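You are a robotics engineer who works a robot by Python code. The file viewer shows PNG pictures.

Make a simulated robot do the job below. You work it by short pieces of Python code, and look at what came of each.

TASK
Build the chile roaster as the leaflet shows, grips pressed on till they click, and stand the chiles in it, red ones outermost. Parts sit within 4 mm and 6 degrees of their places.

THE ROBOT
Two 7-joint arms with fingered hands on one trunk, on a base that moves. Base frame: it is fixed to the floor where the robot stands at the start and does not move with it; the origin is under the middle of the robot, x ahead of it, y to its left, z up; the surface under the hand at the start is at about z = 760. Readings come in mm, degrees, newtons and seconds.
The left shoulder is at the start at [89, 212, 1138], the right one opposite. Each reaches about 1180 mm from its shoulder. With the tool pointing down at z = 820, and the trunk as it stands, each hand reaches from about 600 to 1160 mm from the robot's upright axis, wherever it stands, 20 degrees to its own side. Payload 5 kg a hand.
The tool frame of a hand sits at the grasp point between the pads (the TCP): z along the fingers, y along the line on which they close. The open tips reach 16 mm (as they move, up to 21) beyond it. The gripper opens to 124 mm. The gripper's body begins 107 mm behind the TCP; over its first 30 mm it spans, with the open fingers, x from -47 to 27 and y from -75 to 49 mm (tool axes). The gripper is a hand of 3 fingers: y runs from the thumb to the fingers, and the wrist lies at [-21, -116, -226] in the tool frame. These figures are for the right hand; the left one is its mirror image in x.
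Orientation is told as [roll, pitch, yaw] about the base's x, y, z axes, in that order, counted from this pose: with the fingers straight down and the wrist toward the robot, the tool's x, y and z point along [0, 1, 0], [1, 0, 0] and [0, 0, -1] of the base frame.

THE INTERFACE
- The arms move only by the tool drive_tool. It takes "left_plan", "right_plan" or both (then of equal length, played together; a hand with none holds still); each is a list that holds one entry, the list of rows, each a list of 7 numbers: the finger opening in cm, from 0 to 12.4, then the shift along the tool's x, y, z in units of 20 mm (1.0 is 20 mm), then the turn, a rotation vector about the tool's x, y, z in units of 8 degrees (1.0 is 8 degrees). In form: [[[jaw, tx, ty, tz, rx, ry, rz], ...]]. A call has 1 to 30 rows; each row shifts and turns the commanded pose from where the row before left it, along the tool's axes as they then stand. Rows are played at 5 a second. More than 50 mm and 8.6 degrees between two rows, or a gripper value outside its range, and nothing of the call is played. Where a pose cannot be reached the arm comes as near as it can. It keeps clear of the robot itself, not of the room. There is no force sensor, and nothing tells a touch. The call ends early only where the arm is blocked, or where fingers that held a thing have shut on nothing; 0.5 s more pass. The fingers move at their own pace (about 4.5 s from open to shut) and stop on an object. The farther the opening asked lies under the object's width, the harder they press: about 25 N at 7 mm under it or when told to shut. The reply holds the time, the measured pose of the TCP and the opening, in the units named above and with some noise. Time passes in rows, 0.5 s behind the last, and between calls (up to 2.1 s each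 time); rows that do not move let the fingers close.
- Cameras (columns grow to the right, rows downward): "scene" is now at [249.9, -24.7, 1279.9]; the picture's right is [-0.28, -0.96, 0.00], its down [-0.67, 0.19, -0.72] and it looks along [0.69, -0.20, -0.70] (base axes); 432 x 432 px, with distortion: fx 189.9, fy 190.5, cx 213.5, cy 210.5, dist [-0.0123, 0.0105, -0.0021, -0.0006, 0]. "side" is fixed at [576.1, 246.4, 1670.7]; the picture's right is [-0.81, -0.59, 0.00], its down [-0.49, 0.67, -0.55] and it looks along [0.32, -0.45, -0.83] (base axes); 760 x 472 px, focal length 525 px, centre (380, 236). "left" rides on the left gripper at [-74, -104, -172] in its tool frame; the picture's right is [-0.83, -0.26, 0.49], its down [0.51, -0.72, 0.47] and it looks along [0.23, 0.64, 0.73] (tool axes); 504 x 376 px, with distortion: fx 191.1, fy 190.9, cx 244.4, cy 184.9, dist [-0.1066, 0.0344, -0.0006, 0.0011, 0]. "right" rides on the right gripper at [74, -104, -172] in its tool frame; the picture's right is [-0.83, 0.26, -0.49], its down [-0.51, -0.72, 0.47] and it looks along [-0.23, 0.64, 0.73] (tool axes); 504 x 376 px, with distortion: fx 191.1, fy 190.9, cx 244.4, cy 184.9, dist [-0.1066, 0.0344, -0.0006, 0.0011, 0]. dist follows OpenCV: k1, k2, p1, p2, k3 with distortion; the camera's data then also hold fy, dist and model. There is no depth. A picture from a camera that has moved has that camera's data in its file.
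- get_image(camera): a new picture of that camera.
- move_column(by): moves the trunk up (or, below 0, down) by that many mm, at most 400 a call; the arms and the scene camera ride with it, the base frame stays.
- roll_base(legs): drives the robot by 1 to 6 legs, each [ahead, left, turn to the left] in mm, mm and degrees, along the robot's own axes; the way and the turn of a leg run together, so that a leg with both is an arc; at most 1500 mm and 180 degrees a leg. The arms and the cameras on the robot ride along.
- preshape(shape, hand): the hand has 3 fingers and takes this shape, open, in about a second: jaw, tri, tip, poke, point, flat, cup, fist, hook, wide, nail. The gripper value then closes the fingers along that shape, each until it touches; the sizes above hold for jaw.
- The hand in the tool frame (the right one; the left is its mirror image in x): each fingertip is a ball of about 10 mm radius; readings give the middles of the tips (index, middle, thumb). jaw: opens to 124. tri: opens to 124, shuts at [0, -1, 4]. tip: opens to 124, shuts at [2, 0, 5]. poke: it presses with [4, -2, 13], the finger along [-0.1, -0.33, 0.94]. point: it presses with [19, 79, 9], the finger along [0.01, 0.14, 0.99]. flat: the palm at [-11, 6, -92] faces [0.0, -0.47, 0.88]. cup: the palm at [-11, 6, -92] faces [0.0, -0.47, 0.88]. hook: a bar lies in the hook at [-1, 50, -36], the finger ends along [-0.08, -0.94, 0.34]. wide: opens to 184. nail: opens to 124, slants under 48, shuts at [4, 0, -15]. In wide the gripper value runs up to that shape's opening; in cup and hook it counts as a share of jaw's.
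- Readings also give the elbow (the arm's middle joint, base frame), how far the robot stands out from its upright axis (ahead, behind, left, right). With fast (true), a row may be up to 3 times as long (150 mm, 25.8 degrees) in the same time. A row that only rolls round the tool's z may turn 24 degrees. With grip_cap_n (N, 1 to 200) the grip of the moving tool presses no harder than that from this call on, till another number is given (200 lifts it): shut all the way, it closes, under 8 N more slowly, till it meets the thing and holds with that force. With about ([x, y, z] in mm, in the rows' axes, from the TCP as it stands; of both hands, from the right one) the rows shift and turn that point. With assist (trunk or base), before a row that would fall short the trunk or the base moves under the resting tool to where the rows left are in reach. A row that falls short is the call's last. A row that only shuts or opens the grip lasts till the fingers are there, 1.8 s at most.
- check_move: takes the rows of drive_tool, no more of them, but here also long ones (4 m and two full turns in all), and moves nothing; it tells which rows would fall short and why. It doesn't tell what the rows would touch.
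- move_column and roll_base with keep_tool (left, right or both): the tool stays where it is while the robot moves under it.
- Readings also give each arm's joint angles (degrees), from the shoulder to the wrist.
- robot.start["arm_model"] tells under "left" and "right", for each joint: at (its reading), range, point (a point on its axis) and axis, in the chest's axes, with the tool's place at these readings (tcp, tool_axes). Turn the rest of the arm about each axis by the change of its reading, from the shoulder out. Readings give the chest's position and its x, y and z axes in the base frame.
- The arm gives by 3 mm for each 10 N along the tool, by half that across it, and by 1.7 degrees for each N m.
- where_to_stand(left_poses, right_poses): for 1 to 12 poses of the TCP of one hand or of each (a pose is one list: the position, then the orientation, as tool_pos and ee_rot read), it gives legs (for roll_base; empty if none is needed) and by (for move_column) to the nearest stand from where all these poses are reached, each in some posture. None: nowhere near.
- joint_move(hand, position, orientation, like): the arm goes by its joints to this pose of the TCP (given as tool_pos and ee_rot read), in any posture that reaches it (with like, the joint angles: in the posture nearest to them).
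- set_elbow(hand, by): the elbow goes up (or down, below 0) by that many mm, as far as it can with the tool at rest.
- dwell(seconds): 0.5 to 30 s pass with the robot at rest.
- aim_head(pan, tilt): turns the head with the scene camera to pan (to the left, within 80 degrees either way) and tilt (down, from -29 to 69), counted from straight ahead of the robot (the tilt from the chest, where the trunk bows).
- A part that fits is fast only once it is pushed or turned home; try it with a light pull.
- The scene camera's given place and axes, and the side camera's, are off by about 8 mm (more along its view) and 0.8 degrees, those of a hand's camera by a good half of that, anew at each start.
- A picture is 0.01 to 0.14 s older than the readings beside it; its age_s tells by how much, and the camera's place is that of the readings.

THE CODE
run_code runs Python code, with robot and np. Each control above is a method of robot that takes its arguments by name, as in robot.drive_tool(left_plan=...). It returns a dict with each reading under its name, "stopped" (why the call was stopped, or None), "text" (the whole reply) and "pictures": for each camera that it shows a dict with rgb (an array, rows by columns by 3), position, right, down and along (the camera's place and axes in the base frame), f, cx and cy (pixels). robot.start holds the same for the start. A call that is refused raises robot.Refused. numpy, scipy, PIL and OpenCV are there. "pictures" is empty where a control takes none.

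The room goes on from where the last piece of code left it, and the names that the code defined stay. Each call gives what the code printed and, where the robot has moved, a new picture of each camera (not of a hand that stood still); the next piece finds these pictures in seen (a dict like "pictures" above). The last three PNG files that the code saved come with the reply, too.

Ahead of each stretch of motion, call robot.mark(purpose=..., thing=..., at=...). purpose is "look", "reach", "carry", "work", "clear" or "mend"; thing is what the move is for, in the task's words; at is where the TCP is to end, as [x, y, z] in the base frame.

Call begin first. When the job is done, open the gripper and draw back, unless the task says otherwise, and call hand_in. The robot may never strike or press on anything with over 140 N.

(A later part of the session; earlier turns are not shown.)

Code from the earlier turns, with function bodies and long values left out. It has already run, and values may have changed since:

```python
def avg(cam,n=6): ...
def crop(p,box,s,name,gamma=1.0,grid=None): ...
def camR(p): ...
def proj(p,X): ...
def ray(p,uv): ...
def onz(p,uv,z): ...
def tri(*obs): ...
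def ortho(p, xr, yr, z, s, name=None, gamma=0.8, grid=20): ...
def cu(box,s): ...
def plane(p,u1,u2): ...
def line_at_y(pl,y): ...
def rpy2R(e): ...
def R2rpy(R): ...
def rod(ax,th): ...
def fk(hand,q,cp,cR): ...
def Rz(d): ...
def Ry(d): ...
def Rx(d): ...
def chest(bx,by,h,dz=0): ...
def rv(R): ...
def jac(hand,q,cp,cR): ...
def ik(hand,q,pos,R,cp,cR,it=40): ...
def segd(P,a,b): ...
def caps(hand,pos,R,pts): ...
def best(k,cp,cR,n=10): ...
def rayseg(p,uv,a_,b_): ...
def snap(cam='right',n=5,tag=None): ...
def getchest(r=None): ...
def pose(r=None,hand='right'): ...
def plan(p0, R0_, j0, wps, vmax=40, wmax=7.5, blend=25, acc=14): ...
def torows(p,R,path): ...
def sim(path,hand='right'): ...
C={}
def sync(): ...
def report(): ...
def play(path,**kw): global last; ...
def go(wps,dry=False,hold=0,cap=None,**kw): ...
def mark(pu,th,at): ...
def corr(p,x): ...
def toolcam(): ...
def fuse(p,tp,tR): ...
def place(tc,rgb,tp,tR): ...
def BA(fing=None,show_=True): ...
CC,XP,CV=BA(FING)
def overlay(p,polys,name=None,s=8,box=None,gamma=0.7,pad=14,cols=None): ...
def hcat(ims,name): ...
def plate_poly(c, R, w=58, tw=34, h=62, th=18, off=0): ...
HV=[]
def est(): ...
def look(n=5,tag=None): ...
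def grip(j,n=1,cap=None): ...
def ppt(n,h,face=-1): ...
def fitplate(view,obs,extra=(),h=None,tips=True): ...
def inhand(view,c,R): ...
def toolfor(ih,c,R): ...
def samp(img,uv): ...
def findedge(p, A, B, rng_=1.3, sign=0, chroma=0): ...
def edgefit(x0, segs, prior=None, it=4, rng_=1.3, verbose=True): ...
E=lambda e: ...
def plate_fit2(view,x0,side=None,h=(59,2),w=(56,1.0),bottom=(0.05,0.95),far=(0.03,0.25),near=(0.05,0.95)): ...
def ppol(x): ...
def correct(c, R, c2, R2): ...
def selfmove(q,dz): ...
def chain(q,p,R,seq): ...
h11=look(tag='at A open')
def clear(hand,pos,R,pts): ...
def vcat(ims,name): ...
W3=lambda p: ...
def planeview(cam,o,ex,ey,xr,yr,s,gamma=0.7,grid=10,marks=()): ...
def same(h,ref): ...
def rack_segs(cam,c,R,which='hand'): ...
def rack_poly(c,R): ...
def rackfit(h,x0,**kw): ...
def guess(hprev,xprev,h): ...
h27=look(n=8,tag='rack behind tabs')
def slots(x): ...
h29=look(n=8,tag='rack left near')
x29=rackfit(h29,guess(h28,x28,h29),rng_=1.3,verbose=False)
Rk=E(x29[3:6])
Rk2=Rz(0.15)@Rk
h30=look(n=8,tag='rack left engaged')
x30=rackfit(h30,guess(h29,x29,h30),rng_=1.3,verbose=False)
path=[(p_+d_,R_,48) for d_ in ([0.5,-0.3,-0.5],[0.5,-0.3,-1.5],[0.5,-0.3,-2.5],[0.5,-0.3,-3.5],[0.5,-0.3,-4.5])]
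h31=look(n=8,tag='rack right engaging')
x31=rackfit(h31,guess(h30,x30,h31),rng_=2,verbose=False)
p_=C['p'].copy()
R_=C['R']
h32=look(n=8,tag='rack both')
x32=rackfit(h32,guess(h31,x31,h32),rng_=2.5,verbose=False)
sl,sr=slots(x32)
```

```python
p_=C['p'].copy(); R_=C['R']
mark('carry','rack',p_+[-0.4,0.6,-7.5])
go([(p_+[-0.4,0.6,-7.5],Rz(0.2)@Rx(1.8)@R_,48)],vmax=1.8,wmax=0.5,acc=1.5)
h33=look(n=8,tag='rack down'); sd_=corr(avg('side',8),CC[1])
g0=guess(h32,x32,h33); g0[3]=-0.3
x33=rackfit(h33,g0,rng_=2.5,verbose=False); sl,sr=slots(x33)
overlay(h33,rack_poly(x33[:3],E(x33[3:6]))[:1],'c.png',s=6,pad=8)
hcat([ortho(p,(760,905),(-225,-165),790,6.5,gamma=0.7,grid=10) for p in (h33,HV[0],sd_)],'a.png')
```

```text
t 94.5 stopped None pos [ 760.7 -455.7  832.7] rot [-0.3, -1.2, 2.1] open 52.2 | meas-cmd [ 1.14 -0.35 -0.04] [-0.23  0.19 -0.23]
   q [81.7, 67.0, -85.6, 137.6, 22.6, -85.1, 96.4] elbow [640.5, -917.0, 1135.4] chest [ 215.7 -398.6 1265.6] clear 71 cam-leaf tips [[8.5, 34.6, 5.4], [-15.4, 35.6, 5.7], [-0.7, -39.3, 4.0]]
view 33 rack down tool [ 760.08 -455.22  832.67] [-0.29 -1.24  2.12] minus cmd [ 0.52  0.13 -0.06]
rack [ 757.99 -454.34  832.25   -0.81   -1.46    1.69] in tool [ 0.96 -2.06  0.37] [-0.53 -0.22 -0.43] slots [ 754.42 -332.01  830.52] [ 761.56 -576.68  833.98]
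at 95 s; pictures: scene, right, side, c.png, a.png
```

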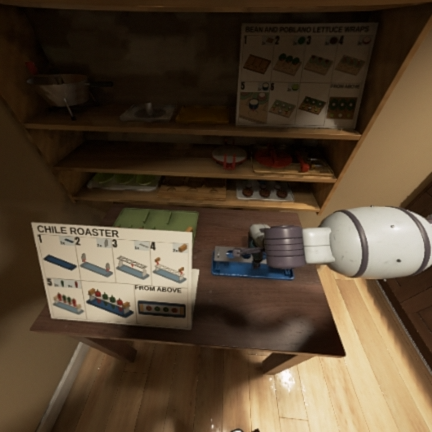

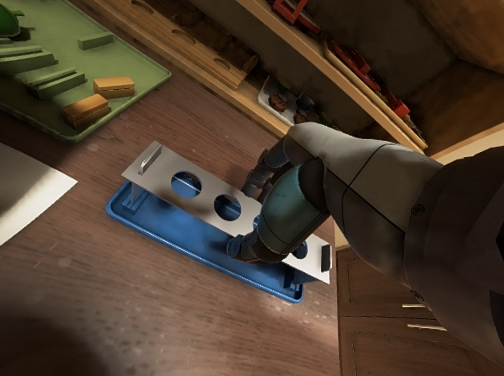

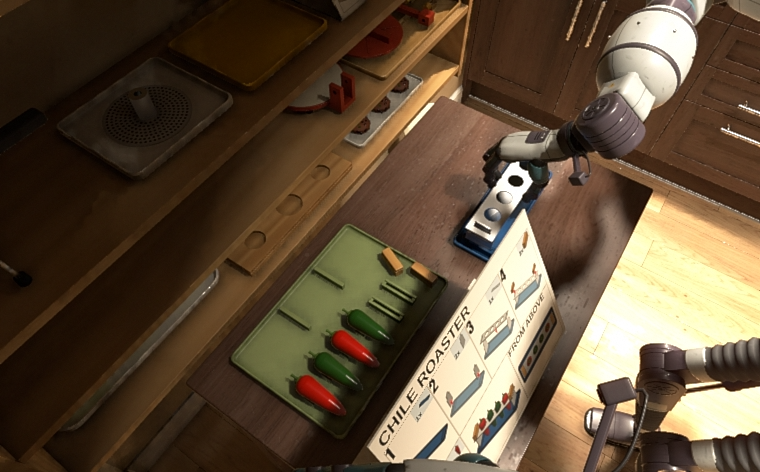

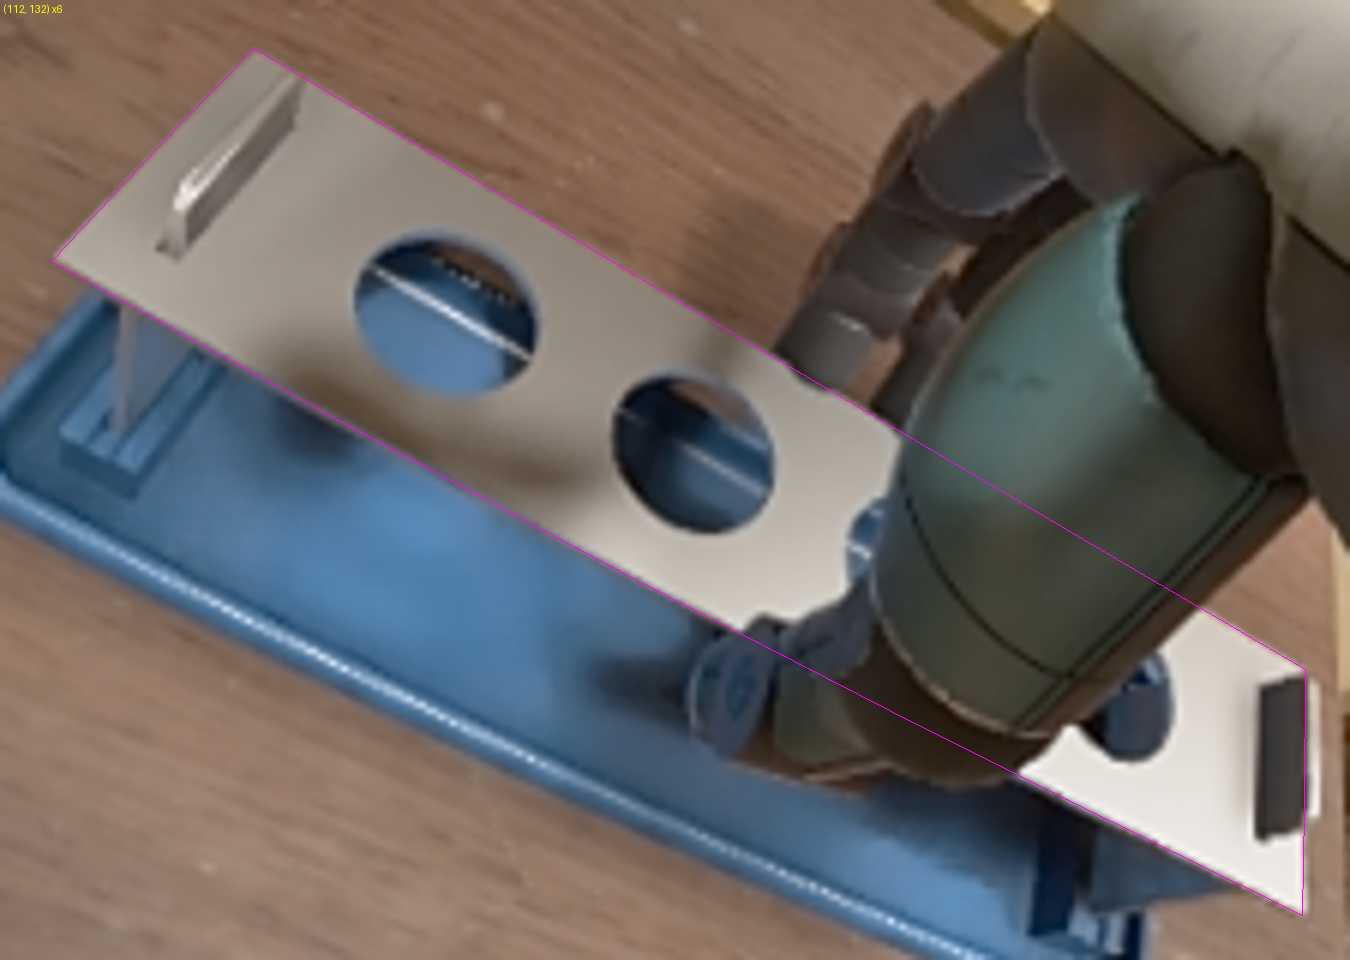

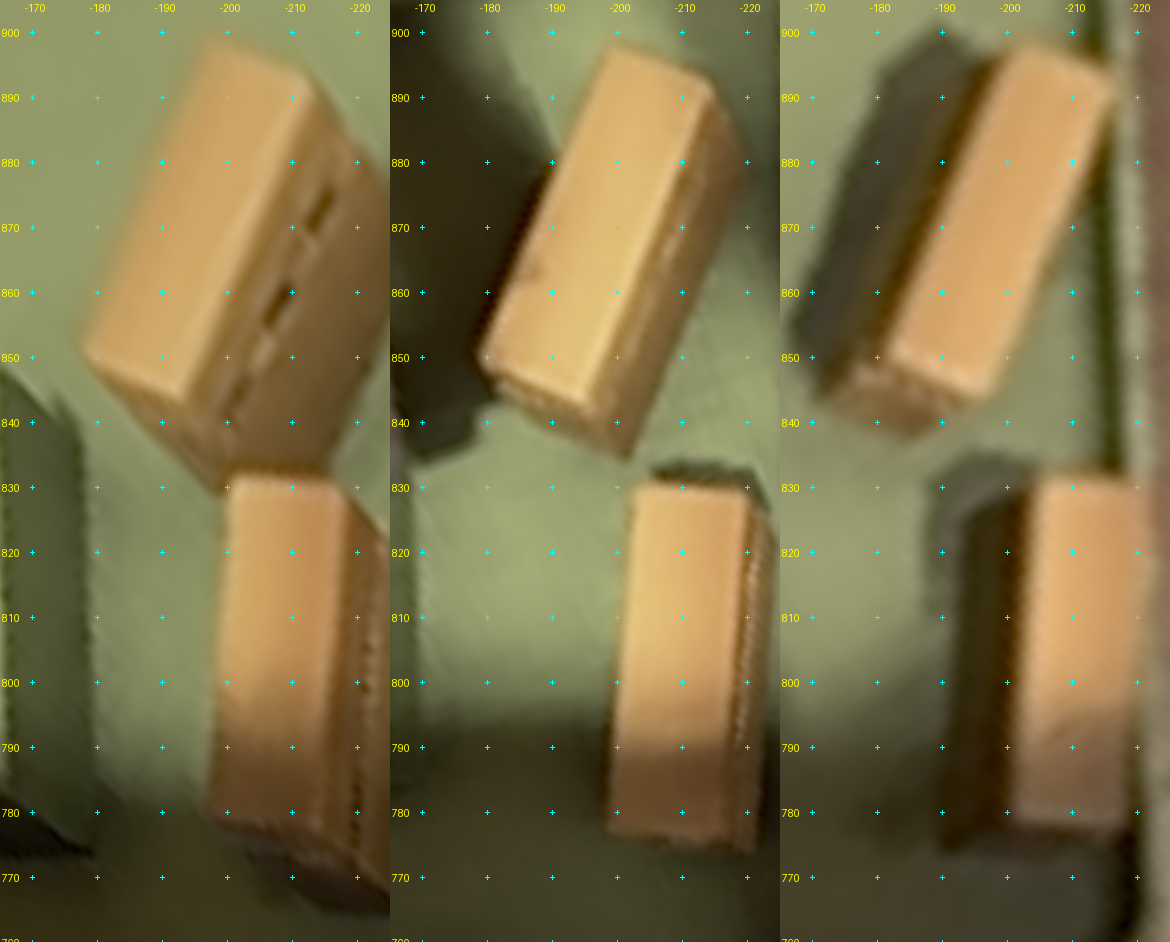

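```python
p_=C['p']+[0,-0.7,-1.2]; R_=Rx(0.4)@C['R']
mark('clear','rack',p_+[0,0,45])
play([(p_,R_,48),(p_,R_,48),(p_,R_,70)])
h34=look(n=6,tag='rack released')
Rg1=rpy2R([0,-3,67.5]); g1=np.array([870,-197.3,783.5])-Rg1@[-1.5,-2,4.2]; print(g1)
w=[(p_+[0,0,45],R_,70),([865,-375,890],rpy2R([0,-2,30]),50),(g1+[0,-12,70],Rg1,32),(g1+[0,0,32],Rg1,30)]
path=plan(C['p'],C['R'],70,w,vmax=36,acc=10,blend=30); cl=sim(path); txt=robot.check_move(right_plan=[torows(C['p'],C['R'],path)])['text']; print(txt)
assert cl>20 and 'every row' in txt
mark('reach','first grip',w[-1][0])
play(path)
h35=look(n=6,tag='above grip1'); sd35=corr(avg('side',8),CC[1])
hcat([ortho(p,(760,905),(-240,-170),792,6.5,gamma=0.7,grid=10) for p in (h35,h11,CV['r4'])],'a.png')
hcat([ortho(p,(760,905),(-245,-195),778,6.5,gamma=0.7,grid=10) for p in (h35,h11,CV['r4'],sd_)],'b.png')
crop(sd35,(440,135,570,270),8,'c.png',0.8)
```

```text
t 96.5 stopped None pos [ 759.9 -456.6  830.8] rot [0.1, -1.2, 2.6] open 70.6 | meas-cmd [ 0.34 -0.55 -0.74] [-0.23  0.2   0.28]
   q [81.3, 67.5, -85.6, 137.6, 22.3, -83.8, 96.3] elbow [638.6, -920.3, 1136.5] chest [ 215.5 -398.6 1265.7] clear 75 cam-leaf tips [[7.6, 44.1, 4.9], [-15.7, 44.4, 5.5], [0.0, -46.7, 4.9]]
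view 34 rack released tool [ 759.87 -456.31  830.33] [ 0.17 -1.18  2.61] minus cmd [ 0.31 -0.26 -1.21]
[ 869.29 -195.08  787.8 ]
sim rows 15 clear 39 cam-leaf margin 4 err 0.2 q [ 95.  44. -89. 103.  58. -42.  22.] elbow [ 746. -745. 1127.]
every row is in reach
right fingertips at the last pose, as now bent (base frame): [[879.0, -151.0, 817.0], [901.0, -160.0, 817.0], [852.0, -238.0, 813.0]]
t 99.9 stopped None pos [ 869.5 -195.6  819.1] rot [0.1, -2.8, 67.6] open 29.6 | meas-cmd [ 0.21 -0.52 -0.7 ] [-0.15  0.17  0.11]
   q [95.2, 44.0, -89.4, 102.4, 58.9, -41.7, 21.2] elbow [745.5, -745.9, 1127.7] chest [ 215.7 -398.4 1265.1] clear 59 cam-leaf tips [[8.1, 23.7, 6.2], [-15.7, 24.8, 3.7], [0.8, -25.9, 2.4]]
view 35 above grip1 tool [ 869.64 -195.43  818.87] [ 0.09 -2.84 67.6 ] minus cmd [ 0.34 -0.34 -0.93]
at 100 s; pictures: scene, right, side, a.png, b.png, c.png
```

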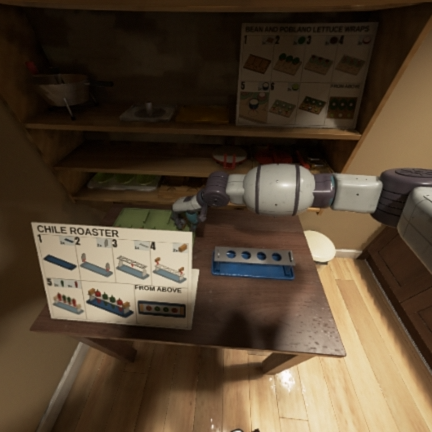

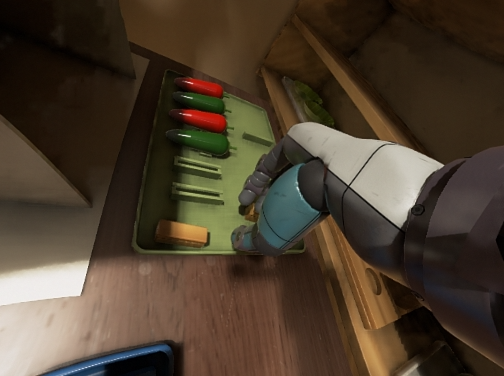

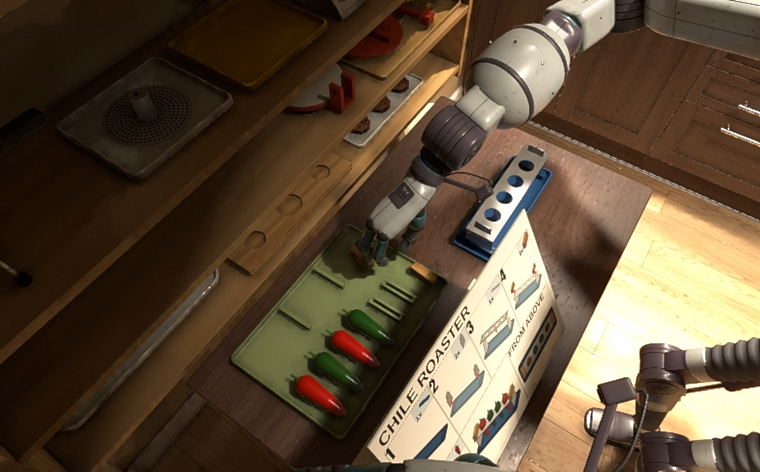

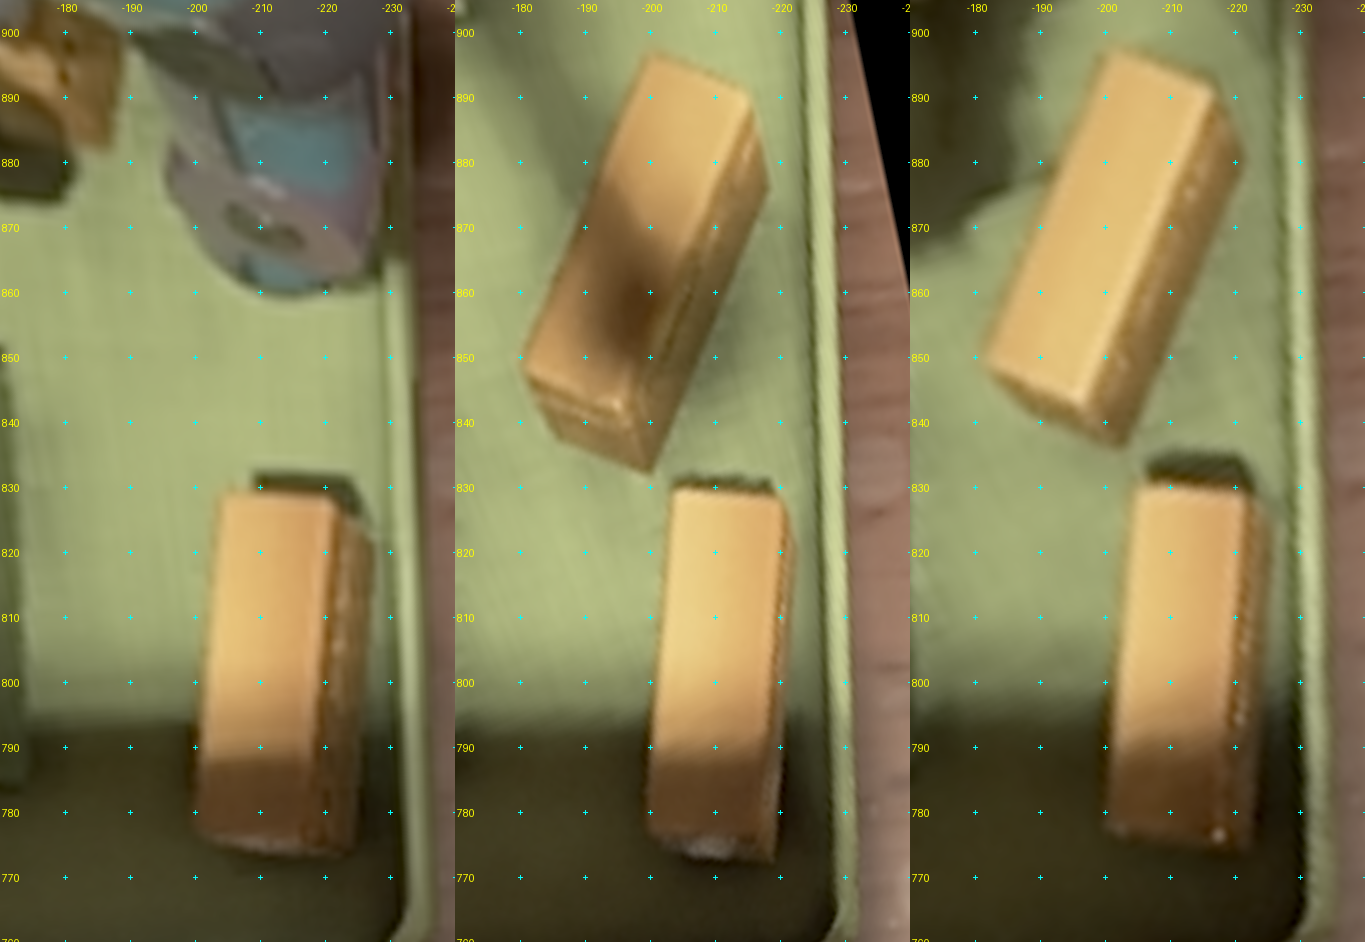

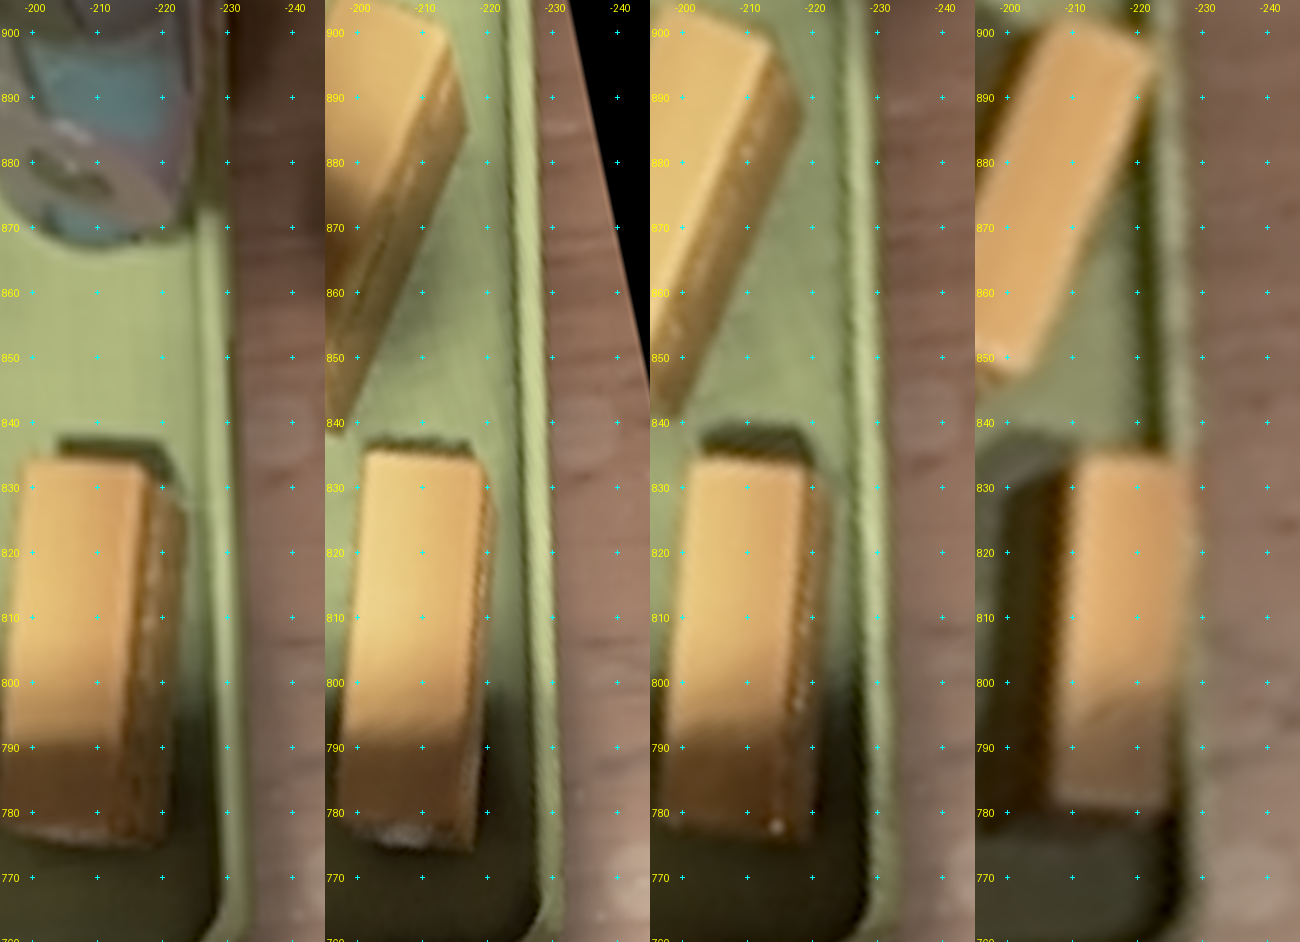

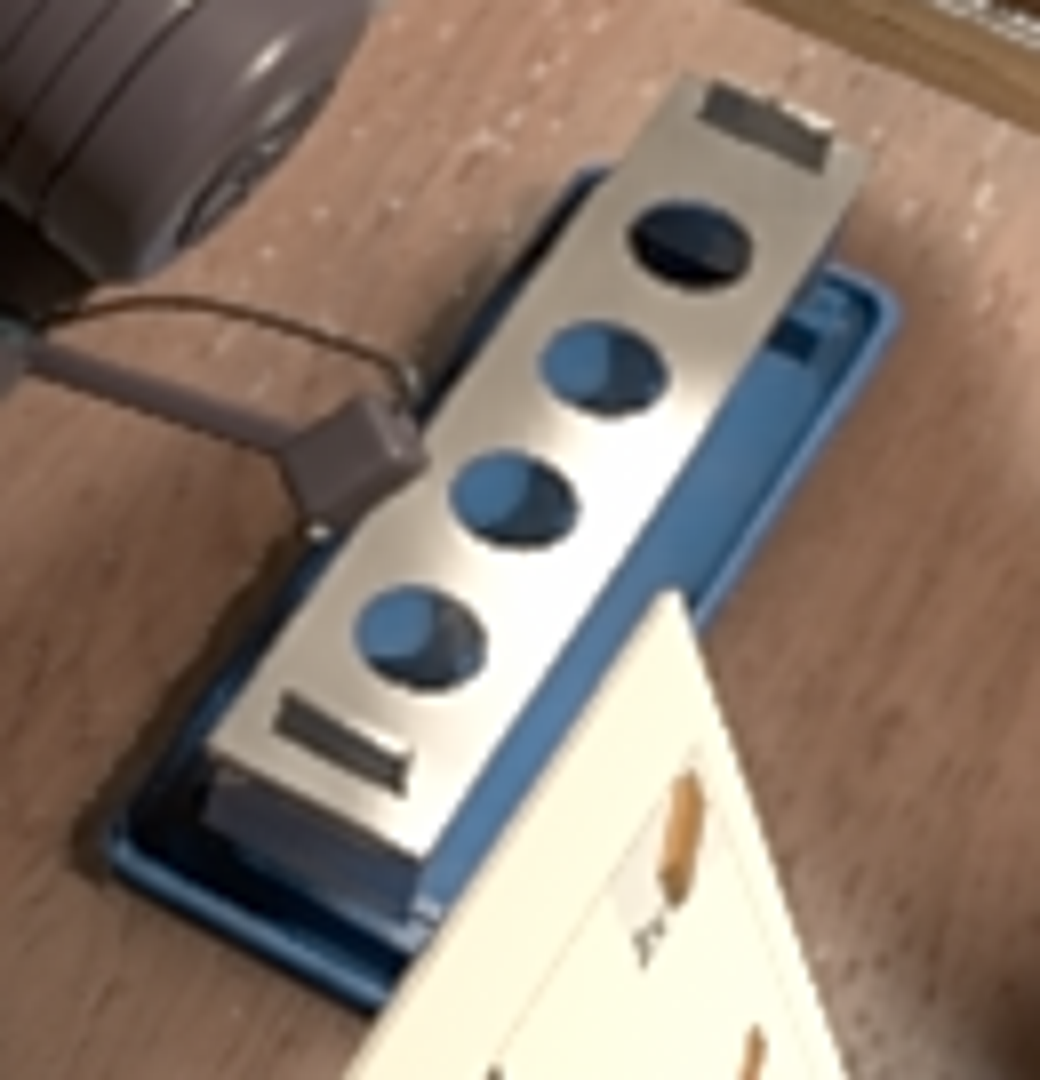

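```python
crop(sd35,(330,215,450,305),10,'a.png',0.6,10)
crop(h35,(215,170,290,260),12,'b.png',0.6,10)
hcat([crop(h33,(40,50,170,150),5,None,0.6,10),crop(h34,(40,50,170,150),5,None,0.6,10)],'c.png')
print([p[0].round() for p in path])
```

```text
[array([ 760., -456.,  837.]), array([ 760., -456.,  852.]), array([ 765., -452.,  871.]), array([ 787., -435.,  880.]), array([ 814., -414.,  883.]), array([ 841., -394.,  887.]), array([ 862., -370.,  888.]), array([ 866., -340.,  883.]), array([ 867., -308.,  877.]), array([ 868., -276.,  871.]), array([ 868., -244.,  865.]), array([ 869., -215.,  856.]), array([ 869., -202.,  839.]), array([ 869., -197.,  825.]), array([ 869., -195.,  820.])]
at 100 s; pictures: a.png, b.png, c.png
```

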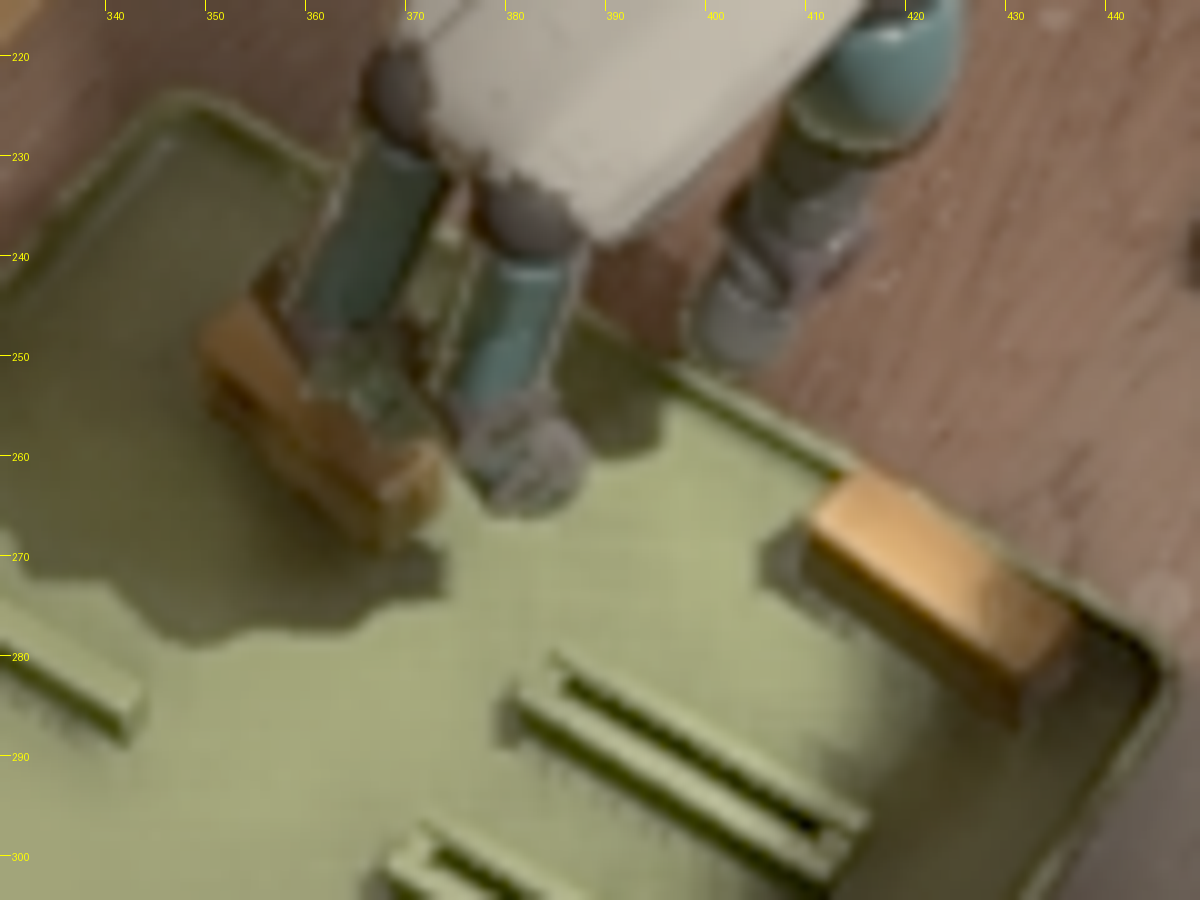

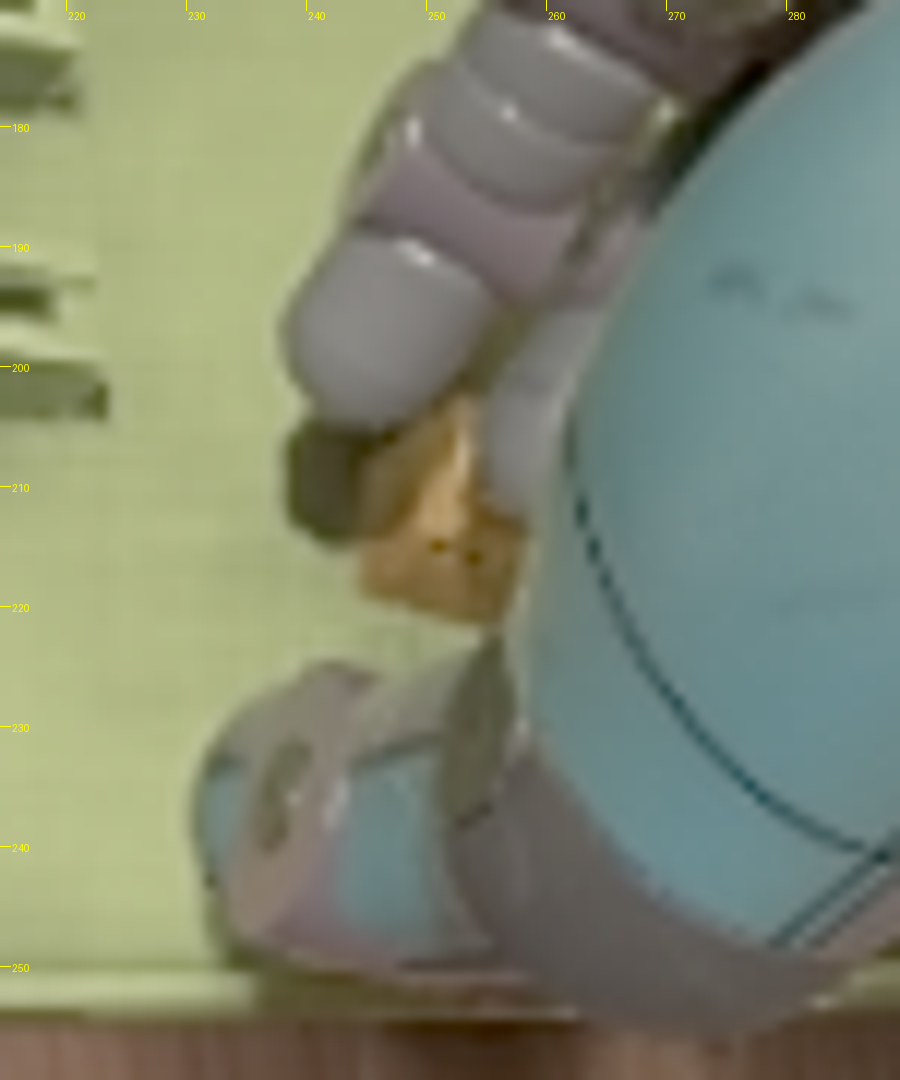

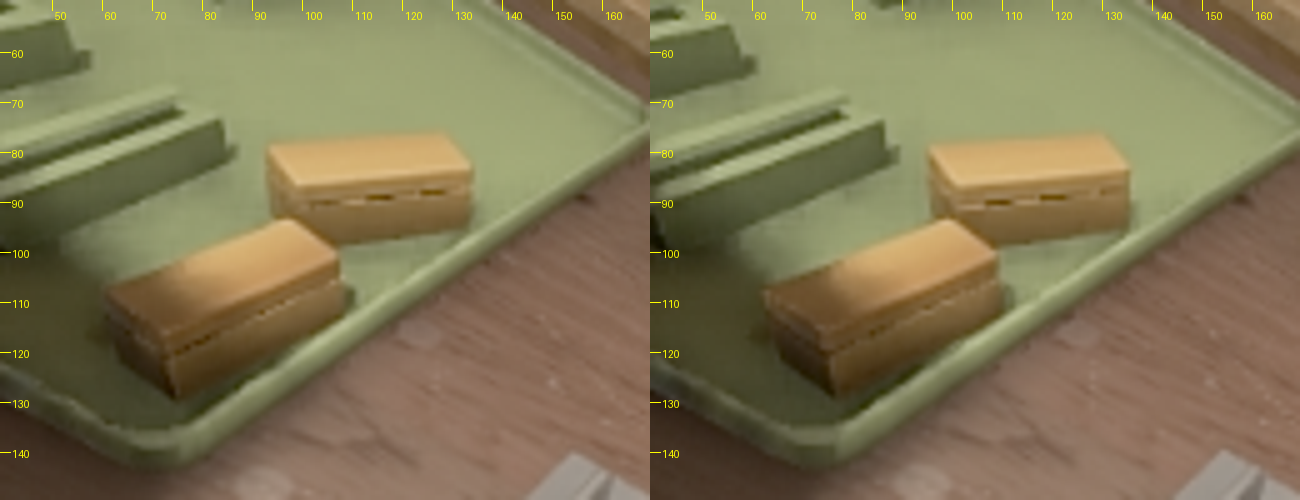

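```python
ka=cu((330,215),10); kb=cu((215,170),12)
print(tri((sd35,ka(383,500)),(h35,kb(465,392))),tri((sd35,ka(441,452)),(h35,kb(437,527))))
for uv in [(195,345),(247,297),(383,500),(441,452)]: print(onz(sd35,ka(*uv),791.5))
for uv in [(465,392),(437,527)]: print(onz(h35,kb(*uv),791.5))
GL,GW,GH=53,17,22.5
def box_poly(c,R,L=None,W=None,H=None):
    # c: middle of the top face
    L,W,H=L or GL,W or GW,H or GH; q=np.array([[-1,-1],[1,-1],[1,1],[-1,1],[-1,-1]])*[L/2,W/2]
    T=np.c_[q,np.zeros(5)]@R.T+c; B=np.c_[q,np.full(5,-H)]@R.T+c
    return [T,B]+[np.array([T[i],B[i]]) for i in range(4)]
cs=np.array([onz(sd35,ka(*uv),791.5) for uv in [(195,345),(247,297),(383,500),(441,452)]]); c1=cs.mean(0); dd=cs[:2].mean(0)-cs[2:].mean(0); a1=np.degrees(np.arctan2(dd[1],dd[0])); print(c1,a1)
pol=box_poly(c1,Rz(a1))+box_poly(np.array([803,-210.3,791.5]),Rz(-4.3))
overlay(sd35,pol,'a.png',s=11,pad=5,gamma=0.6); overlay(h35,pol,'b.png',s=9,pad=5,gamma=0.6)
```

```text
(array([ 900.36, -158.46,  791.52]), [array([0.1, 0.1]), array([0.2, 0. ])]) (array([ 897.9 , -175.19,  787.71]), [array([0.4, 0.7]), array([1.1, 0.2])])
[ 952.24 -164.97  791.5 ]
[ 950.88 -180.09  791.5 ]
[ 900.65 -158.61  791.5 ]
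[ 898.05 -174.11  791.5 ]
[ 900.06 -158.45  791.5 ]
[ 893.53 -177.09  791.5 ]
[ 925.46 -169.44  791.5 ] -6.739285693703973
at 100 s; pictures: a.png, b.png
```

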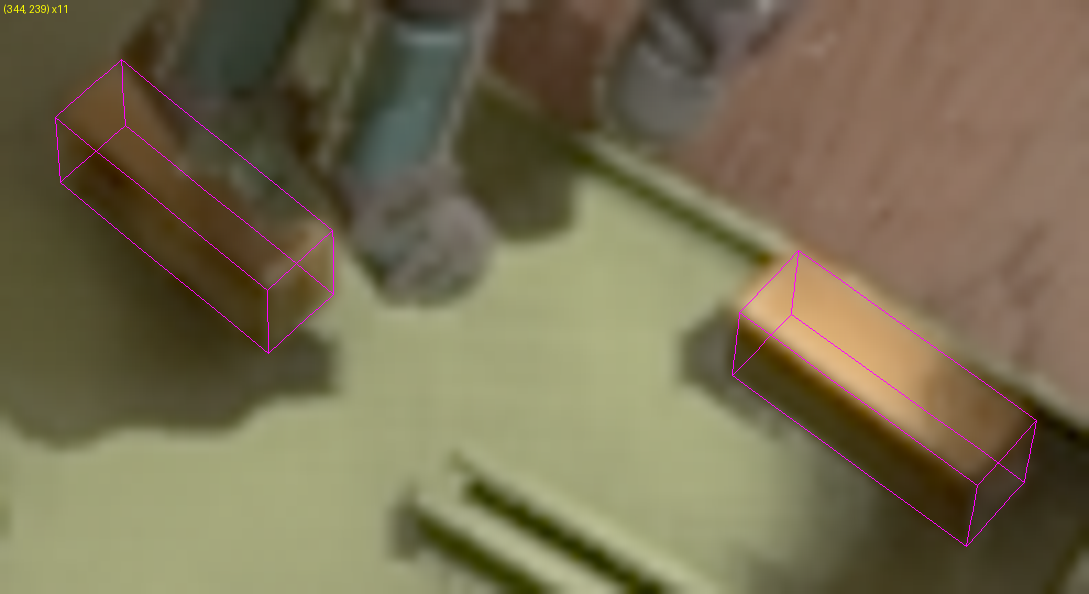

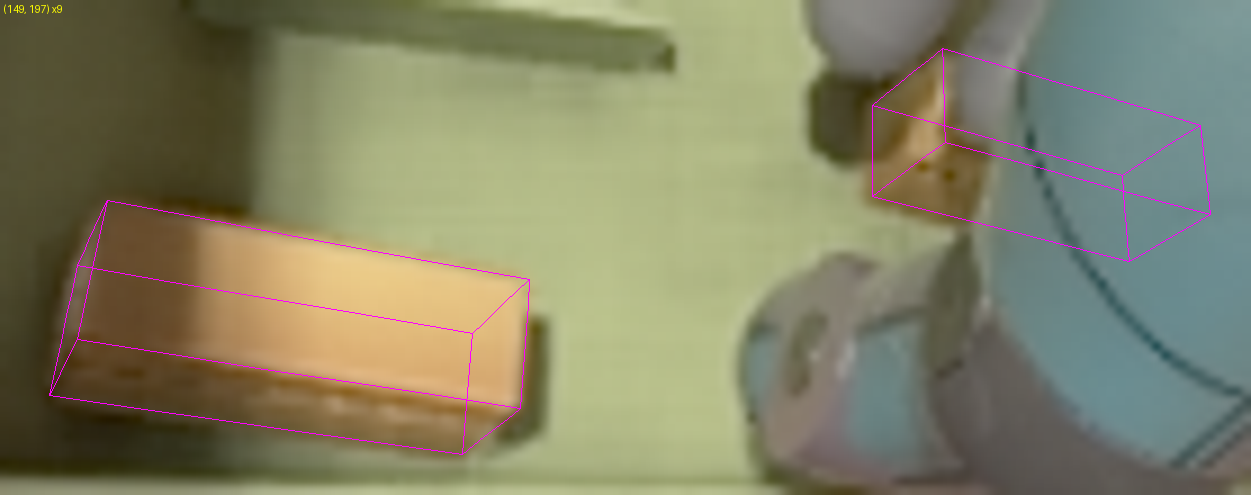

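```python
Rg1=rpy2R([0,-3,83]); g1=np.array([925,-169.5,783.0])-Rg1@[-1.5,-2,4.2]; print(g1)
w=[(g1+[0,0,27],Rg1,30)]
path=plan(C['p'],C['R'],30,w,vmax=25,acc=10); assert sim(path)>15
mark('reach','first grip',w[-1][0])
play(path)
h36=look(n=6,tag='above grip1 b'); sd_=corr(avg('side',6),CC[1])
GH=25
pol=box_poly(np.array([925,-169.5,791.5]),Rz(-7))
hcat([overlay(h36,pol,s=12,pad=8,gamma=0.6),overlay(sd_,pol,s=12,pad=8,gamma=0.6)],'a.png')
```

```text
[ 923.73 -167.55  787.3 ]
sim rows 5 clear 49 fore-shelf margin 43 err 0.3 q [ 98.  38. -91.  87.  88. -39. -17.] elbow [ 763. -695. 1135.]
t 101.3 stopped None pos [ 923.5 -167.9  812.7] rot [0.1, -2.7, 83.0] open 30.0 | meas-cmd [-0.23 -0.35 -1.6 ] [-0.29  0.14  0.  ]
   q [97.6, 37.9, -89.9, 86.3, 87.9, -39.5, -17.7] elbow [761.0, -692.4, 1133.8] chest [ 215.7 -398.5 1265.4] clear 48 fore-shelf tips [[8.1, 23.7, 6.2], [-15.7, 24.8, 3.7], [0.8, -25.9, 2.4]]
view 36 above grip1 b tool [ 924.44 -168.22  812.66] [ 0.11 -2.74 83.03] minus cmd [ 0.72 -0.67 -1.64]
at 101 s; pictures: scene, right, side, a.png
```

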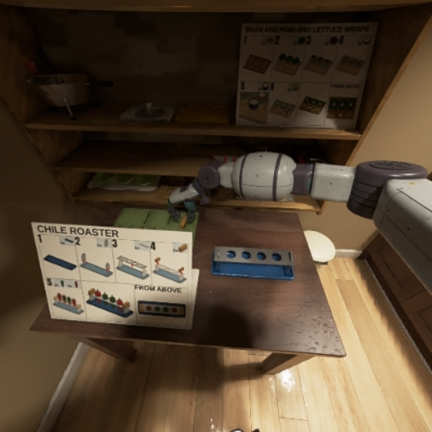

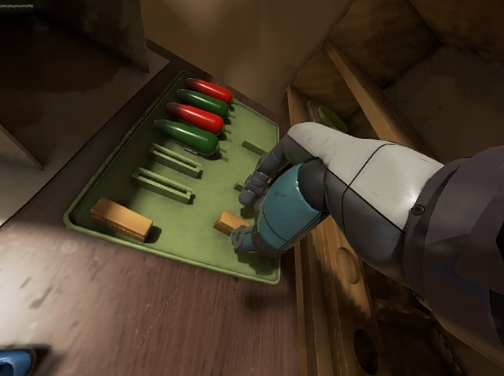

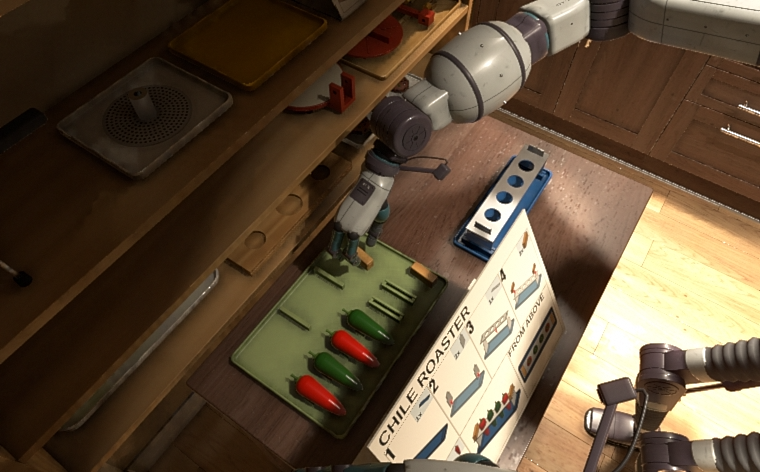

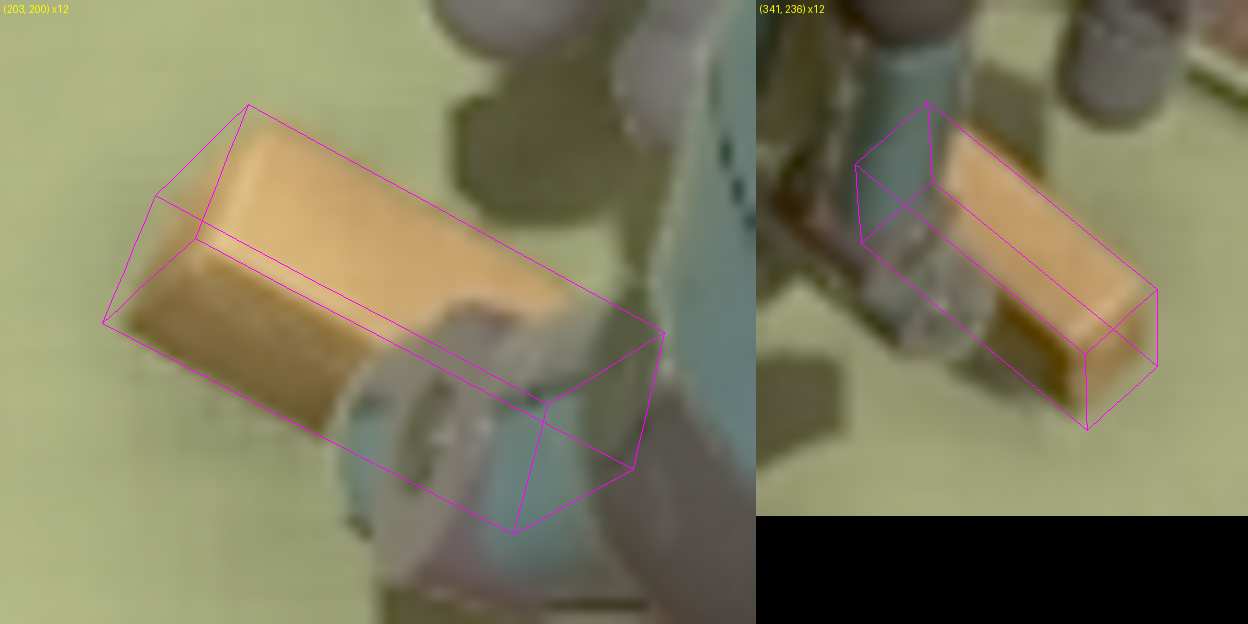

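```python
def box_sil(cam,c,R,L,W,H,rnd=1.0):
    cen=c+R@[0,0,-H/2]; hs=np.array([L,W,H])/2; o=R.T@(cam['position']-cen); out={}
    for ax in range(3):
        a1,a2=[i for i in range(3) if i!=ax]
        for s1_ in(-1,1):
            for s2_ in(-1,1):
                if (o[a1]*s1_>hs[a1])!=(o[a2]*s2_>hs[a2]):
                    P=np.zeros(3); P[a1]=s1_*hs[a1]; P[a2]=s2_*hs[a2]
                    v=o-P; n=np.zeros(3); n[a1]=abs(v[a2])*s1_; n[a2]=abs(v[a1])*s2_; n/=np.linalg.norm(n)
                    if not(a2==2 and s2_<0): P[a1]-=s1_*rnd; P[a2]-=s2_*rnd; P+=rnd*n
                    d=np.zeros(3); d[ax]=hs[ax]-2.5
                    out['xyz'[ax]+('+' if s1_>0 else '-')+('+' if s2_>0 else '-')]=(cen+R@(P-d),cen+R@(P+d))
    return out
cams=[h33,h35,h36,h11,h27,HV[0],sd35]
def shifted(cam,d): q=dict(cam); q['position']=cam['position']+d; return q
def segs(x):
    s=[]
    for i,cam in enumerate(cams):
        cam=shifted(cam,x[7+3*i:10+3*i])
        for nme,(A,B) in box_sil(cam,x[:3],Rz(x[3]),*x[4:7]).items(): s.append((cam,A,B,3 if nme[0]=='x' else 1,0.3,0,0))
    return s
xg2=edgefit(np.r_[803.5,-210,791.5,-4.3,53,17,24,np.zeros(21)],segs,lambda x:x[7:]/0.9,it=4,rng_=1.6,verbose=False); print(xg2)
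GL,GW,GH=xg2[4:7]
hcat([overlay(shifted(cams[i],xg2[7+3*i:10+3*i]),box_poly(xg2[:3],Rz(xg2[3])),s=7,pad=4,gamma=0.6) for i in (0,1,2)],'a.png')
```

```text
[ 802.53 -210.38  793.62   -4.99   52.64   17.21   25.28    0.45   -0.67   -0.18    0.48    0.41    0.2     0.03    0.1     1.44    0.12   -0.06
   -0.18   -0.59    0.11   -0.48   -0.18   -0.28   -0.04   -0.32    0.35   -0.35]
at 101 s; pictures: a.png
```

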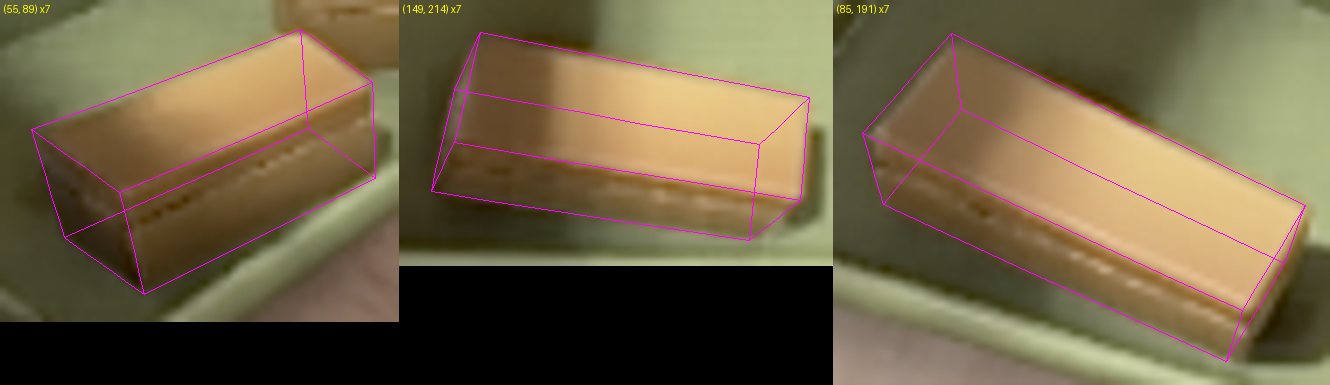

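```python
g1=np.array([926.3,-170.2,785.5])-Rg1@[-1.0,-2,4.2]; print(g1)
mark('reach','first grip',g1)
go([(g1,Rg1,28)],vmax=10,acc=6)
h37=look(n=6,tag='at grip1')
grip(0,2,cap=12)
h38=look(n=6,tag='grip1 gripped')
pol=box_poly(np.array([926.5,-170.5,793.6]),Rz(-7))
hcat([overlay(h37,pol,s=11,pad=8,gamma=0.6),overlay(h38,pol,s=11,pad=8,gamma=0.6)],'a.png')
hcat([ortho(sd35,(715,800),(-352,-322),z,11,gamma=0.9,grid=5) for z in (831.3,847)]+[ortho(sd35,(720,805),(-595,-565),z,11,gamma=0.9,grid=5) for z in (831.3,847)],'b.png')
```

```text
[ 925.52 -168.31  789.8 ]
t 102.4 stopped None pos [ 926.  -168.8  789.6] rot [0.1, -2.7, 83.0] open 29.2 | meas-cmd [ 0.48 -0.49 -0.2 ] [-0.29  0.14  0.  ]
   q [96.4, 37.3, -90.9, 84.6, 88.1, -37.7, -19.1] elbow [761.1, -691.2, 1124.5] chest [ 215.5 -398.6 1265.6] clear 46 fore-shelf tips [[8.1, 23.7, 6.2], [-16.5, 24.1, 4.4], [0.2, -24.9, 3.4]]
view 37 at grip1 tool [ 925.88 -169.18  788.92] [ 0.09 -2.79 82.98] minus cmd [ 0.36 -0.87 -0.88]
t 103.7 stopped None pos [ 926.  -168.9  789.7] rot [0.0, -2.7, 83.0] open 17.5 | meas-cmd [ 0.48 -0.59 -0.1 ] [-0.3   0.04 -0.  ]
   q [96.4, 37.3, -90.9, 84.6, 88.0, -37.7, -19.0] elbow [761.1, -691.2, 1124.5] chest [ 215.6 -398.6 1265.6] clear 46 fore-shelf tips [[9.5, 16.9, 4.1], [-15.1, 15.9, 3.9], [0.1, -17.7, 2.6]]
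view 38 grip1 gripped tool [ 925.98 -169.25  789.06] [ 0.02 -2.79 82.98] minus cmd [ 0.45 -0.94 -0.74]
at 104 s; pictures: scene, right, side, a.png, b.png
```

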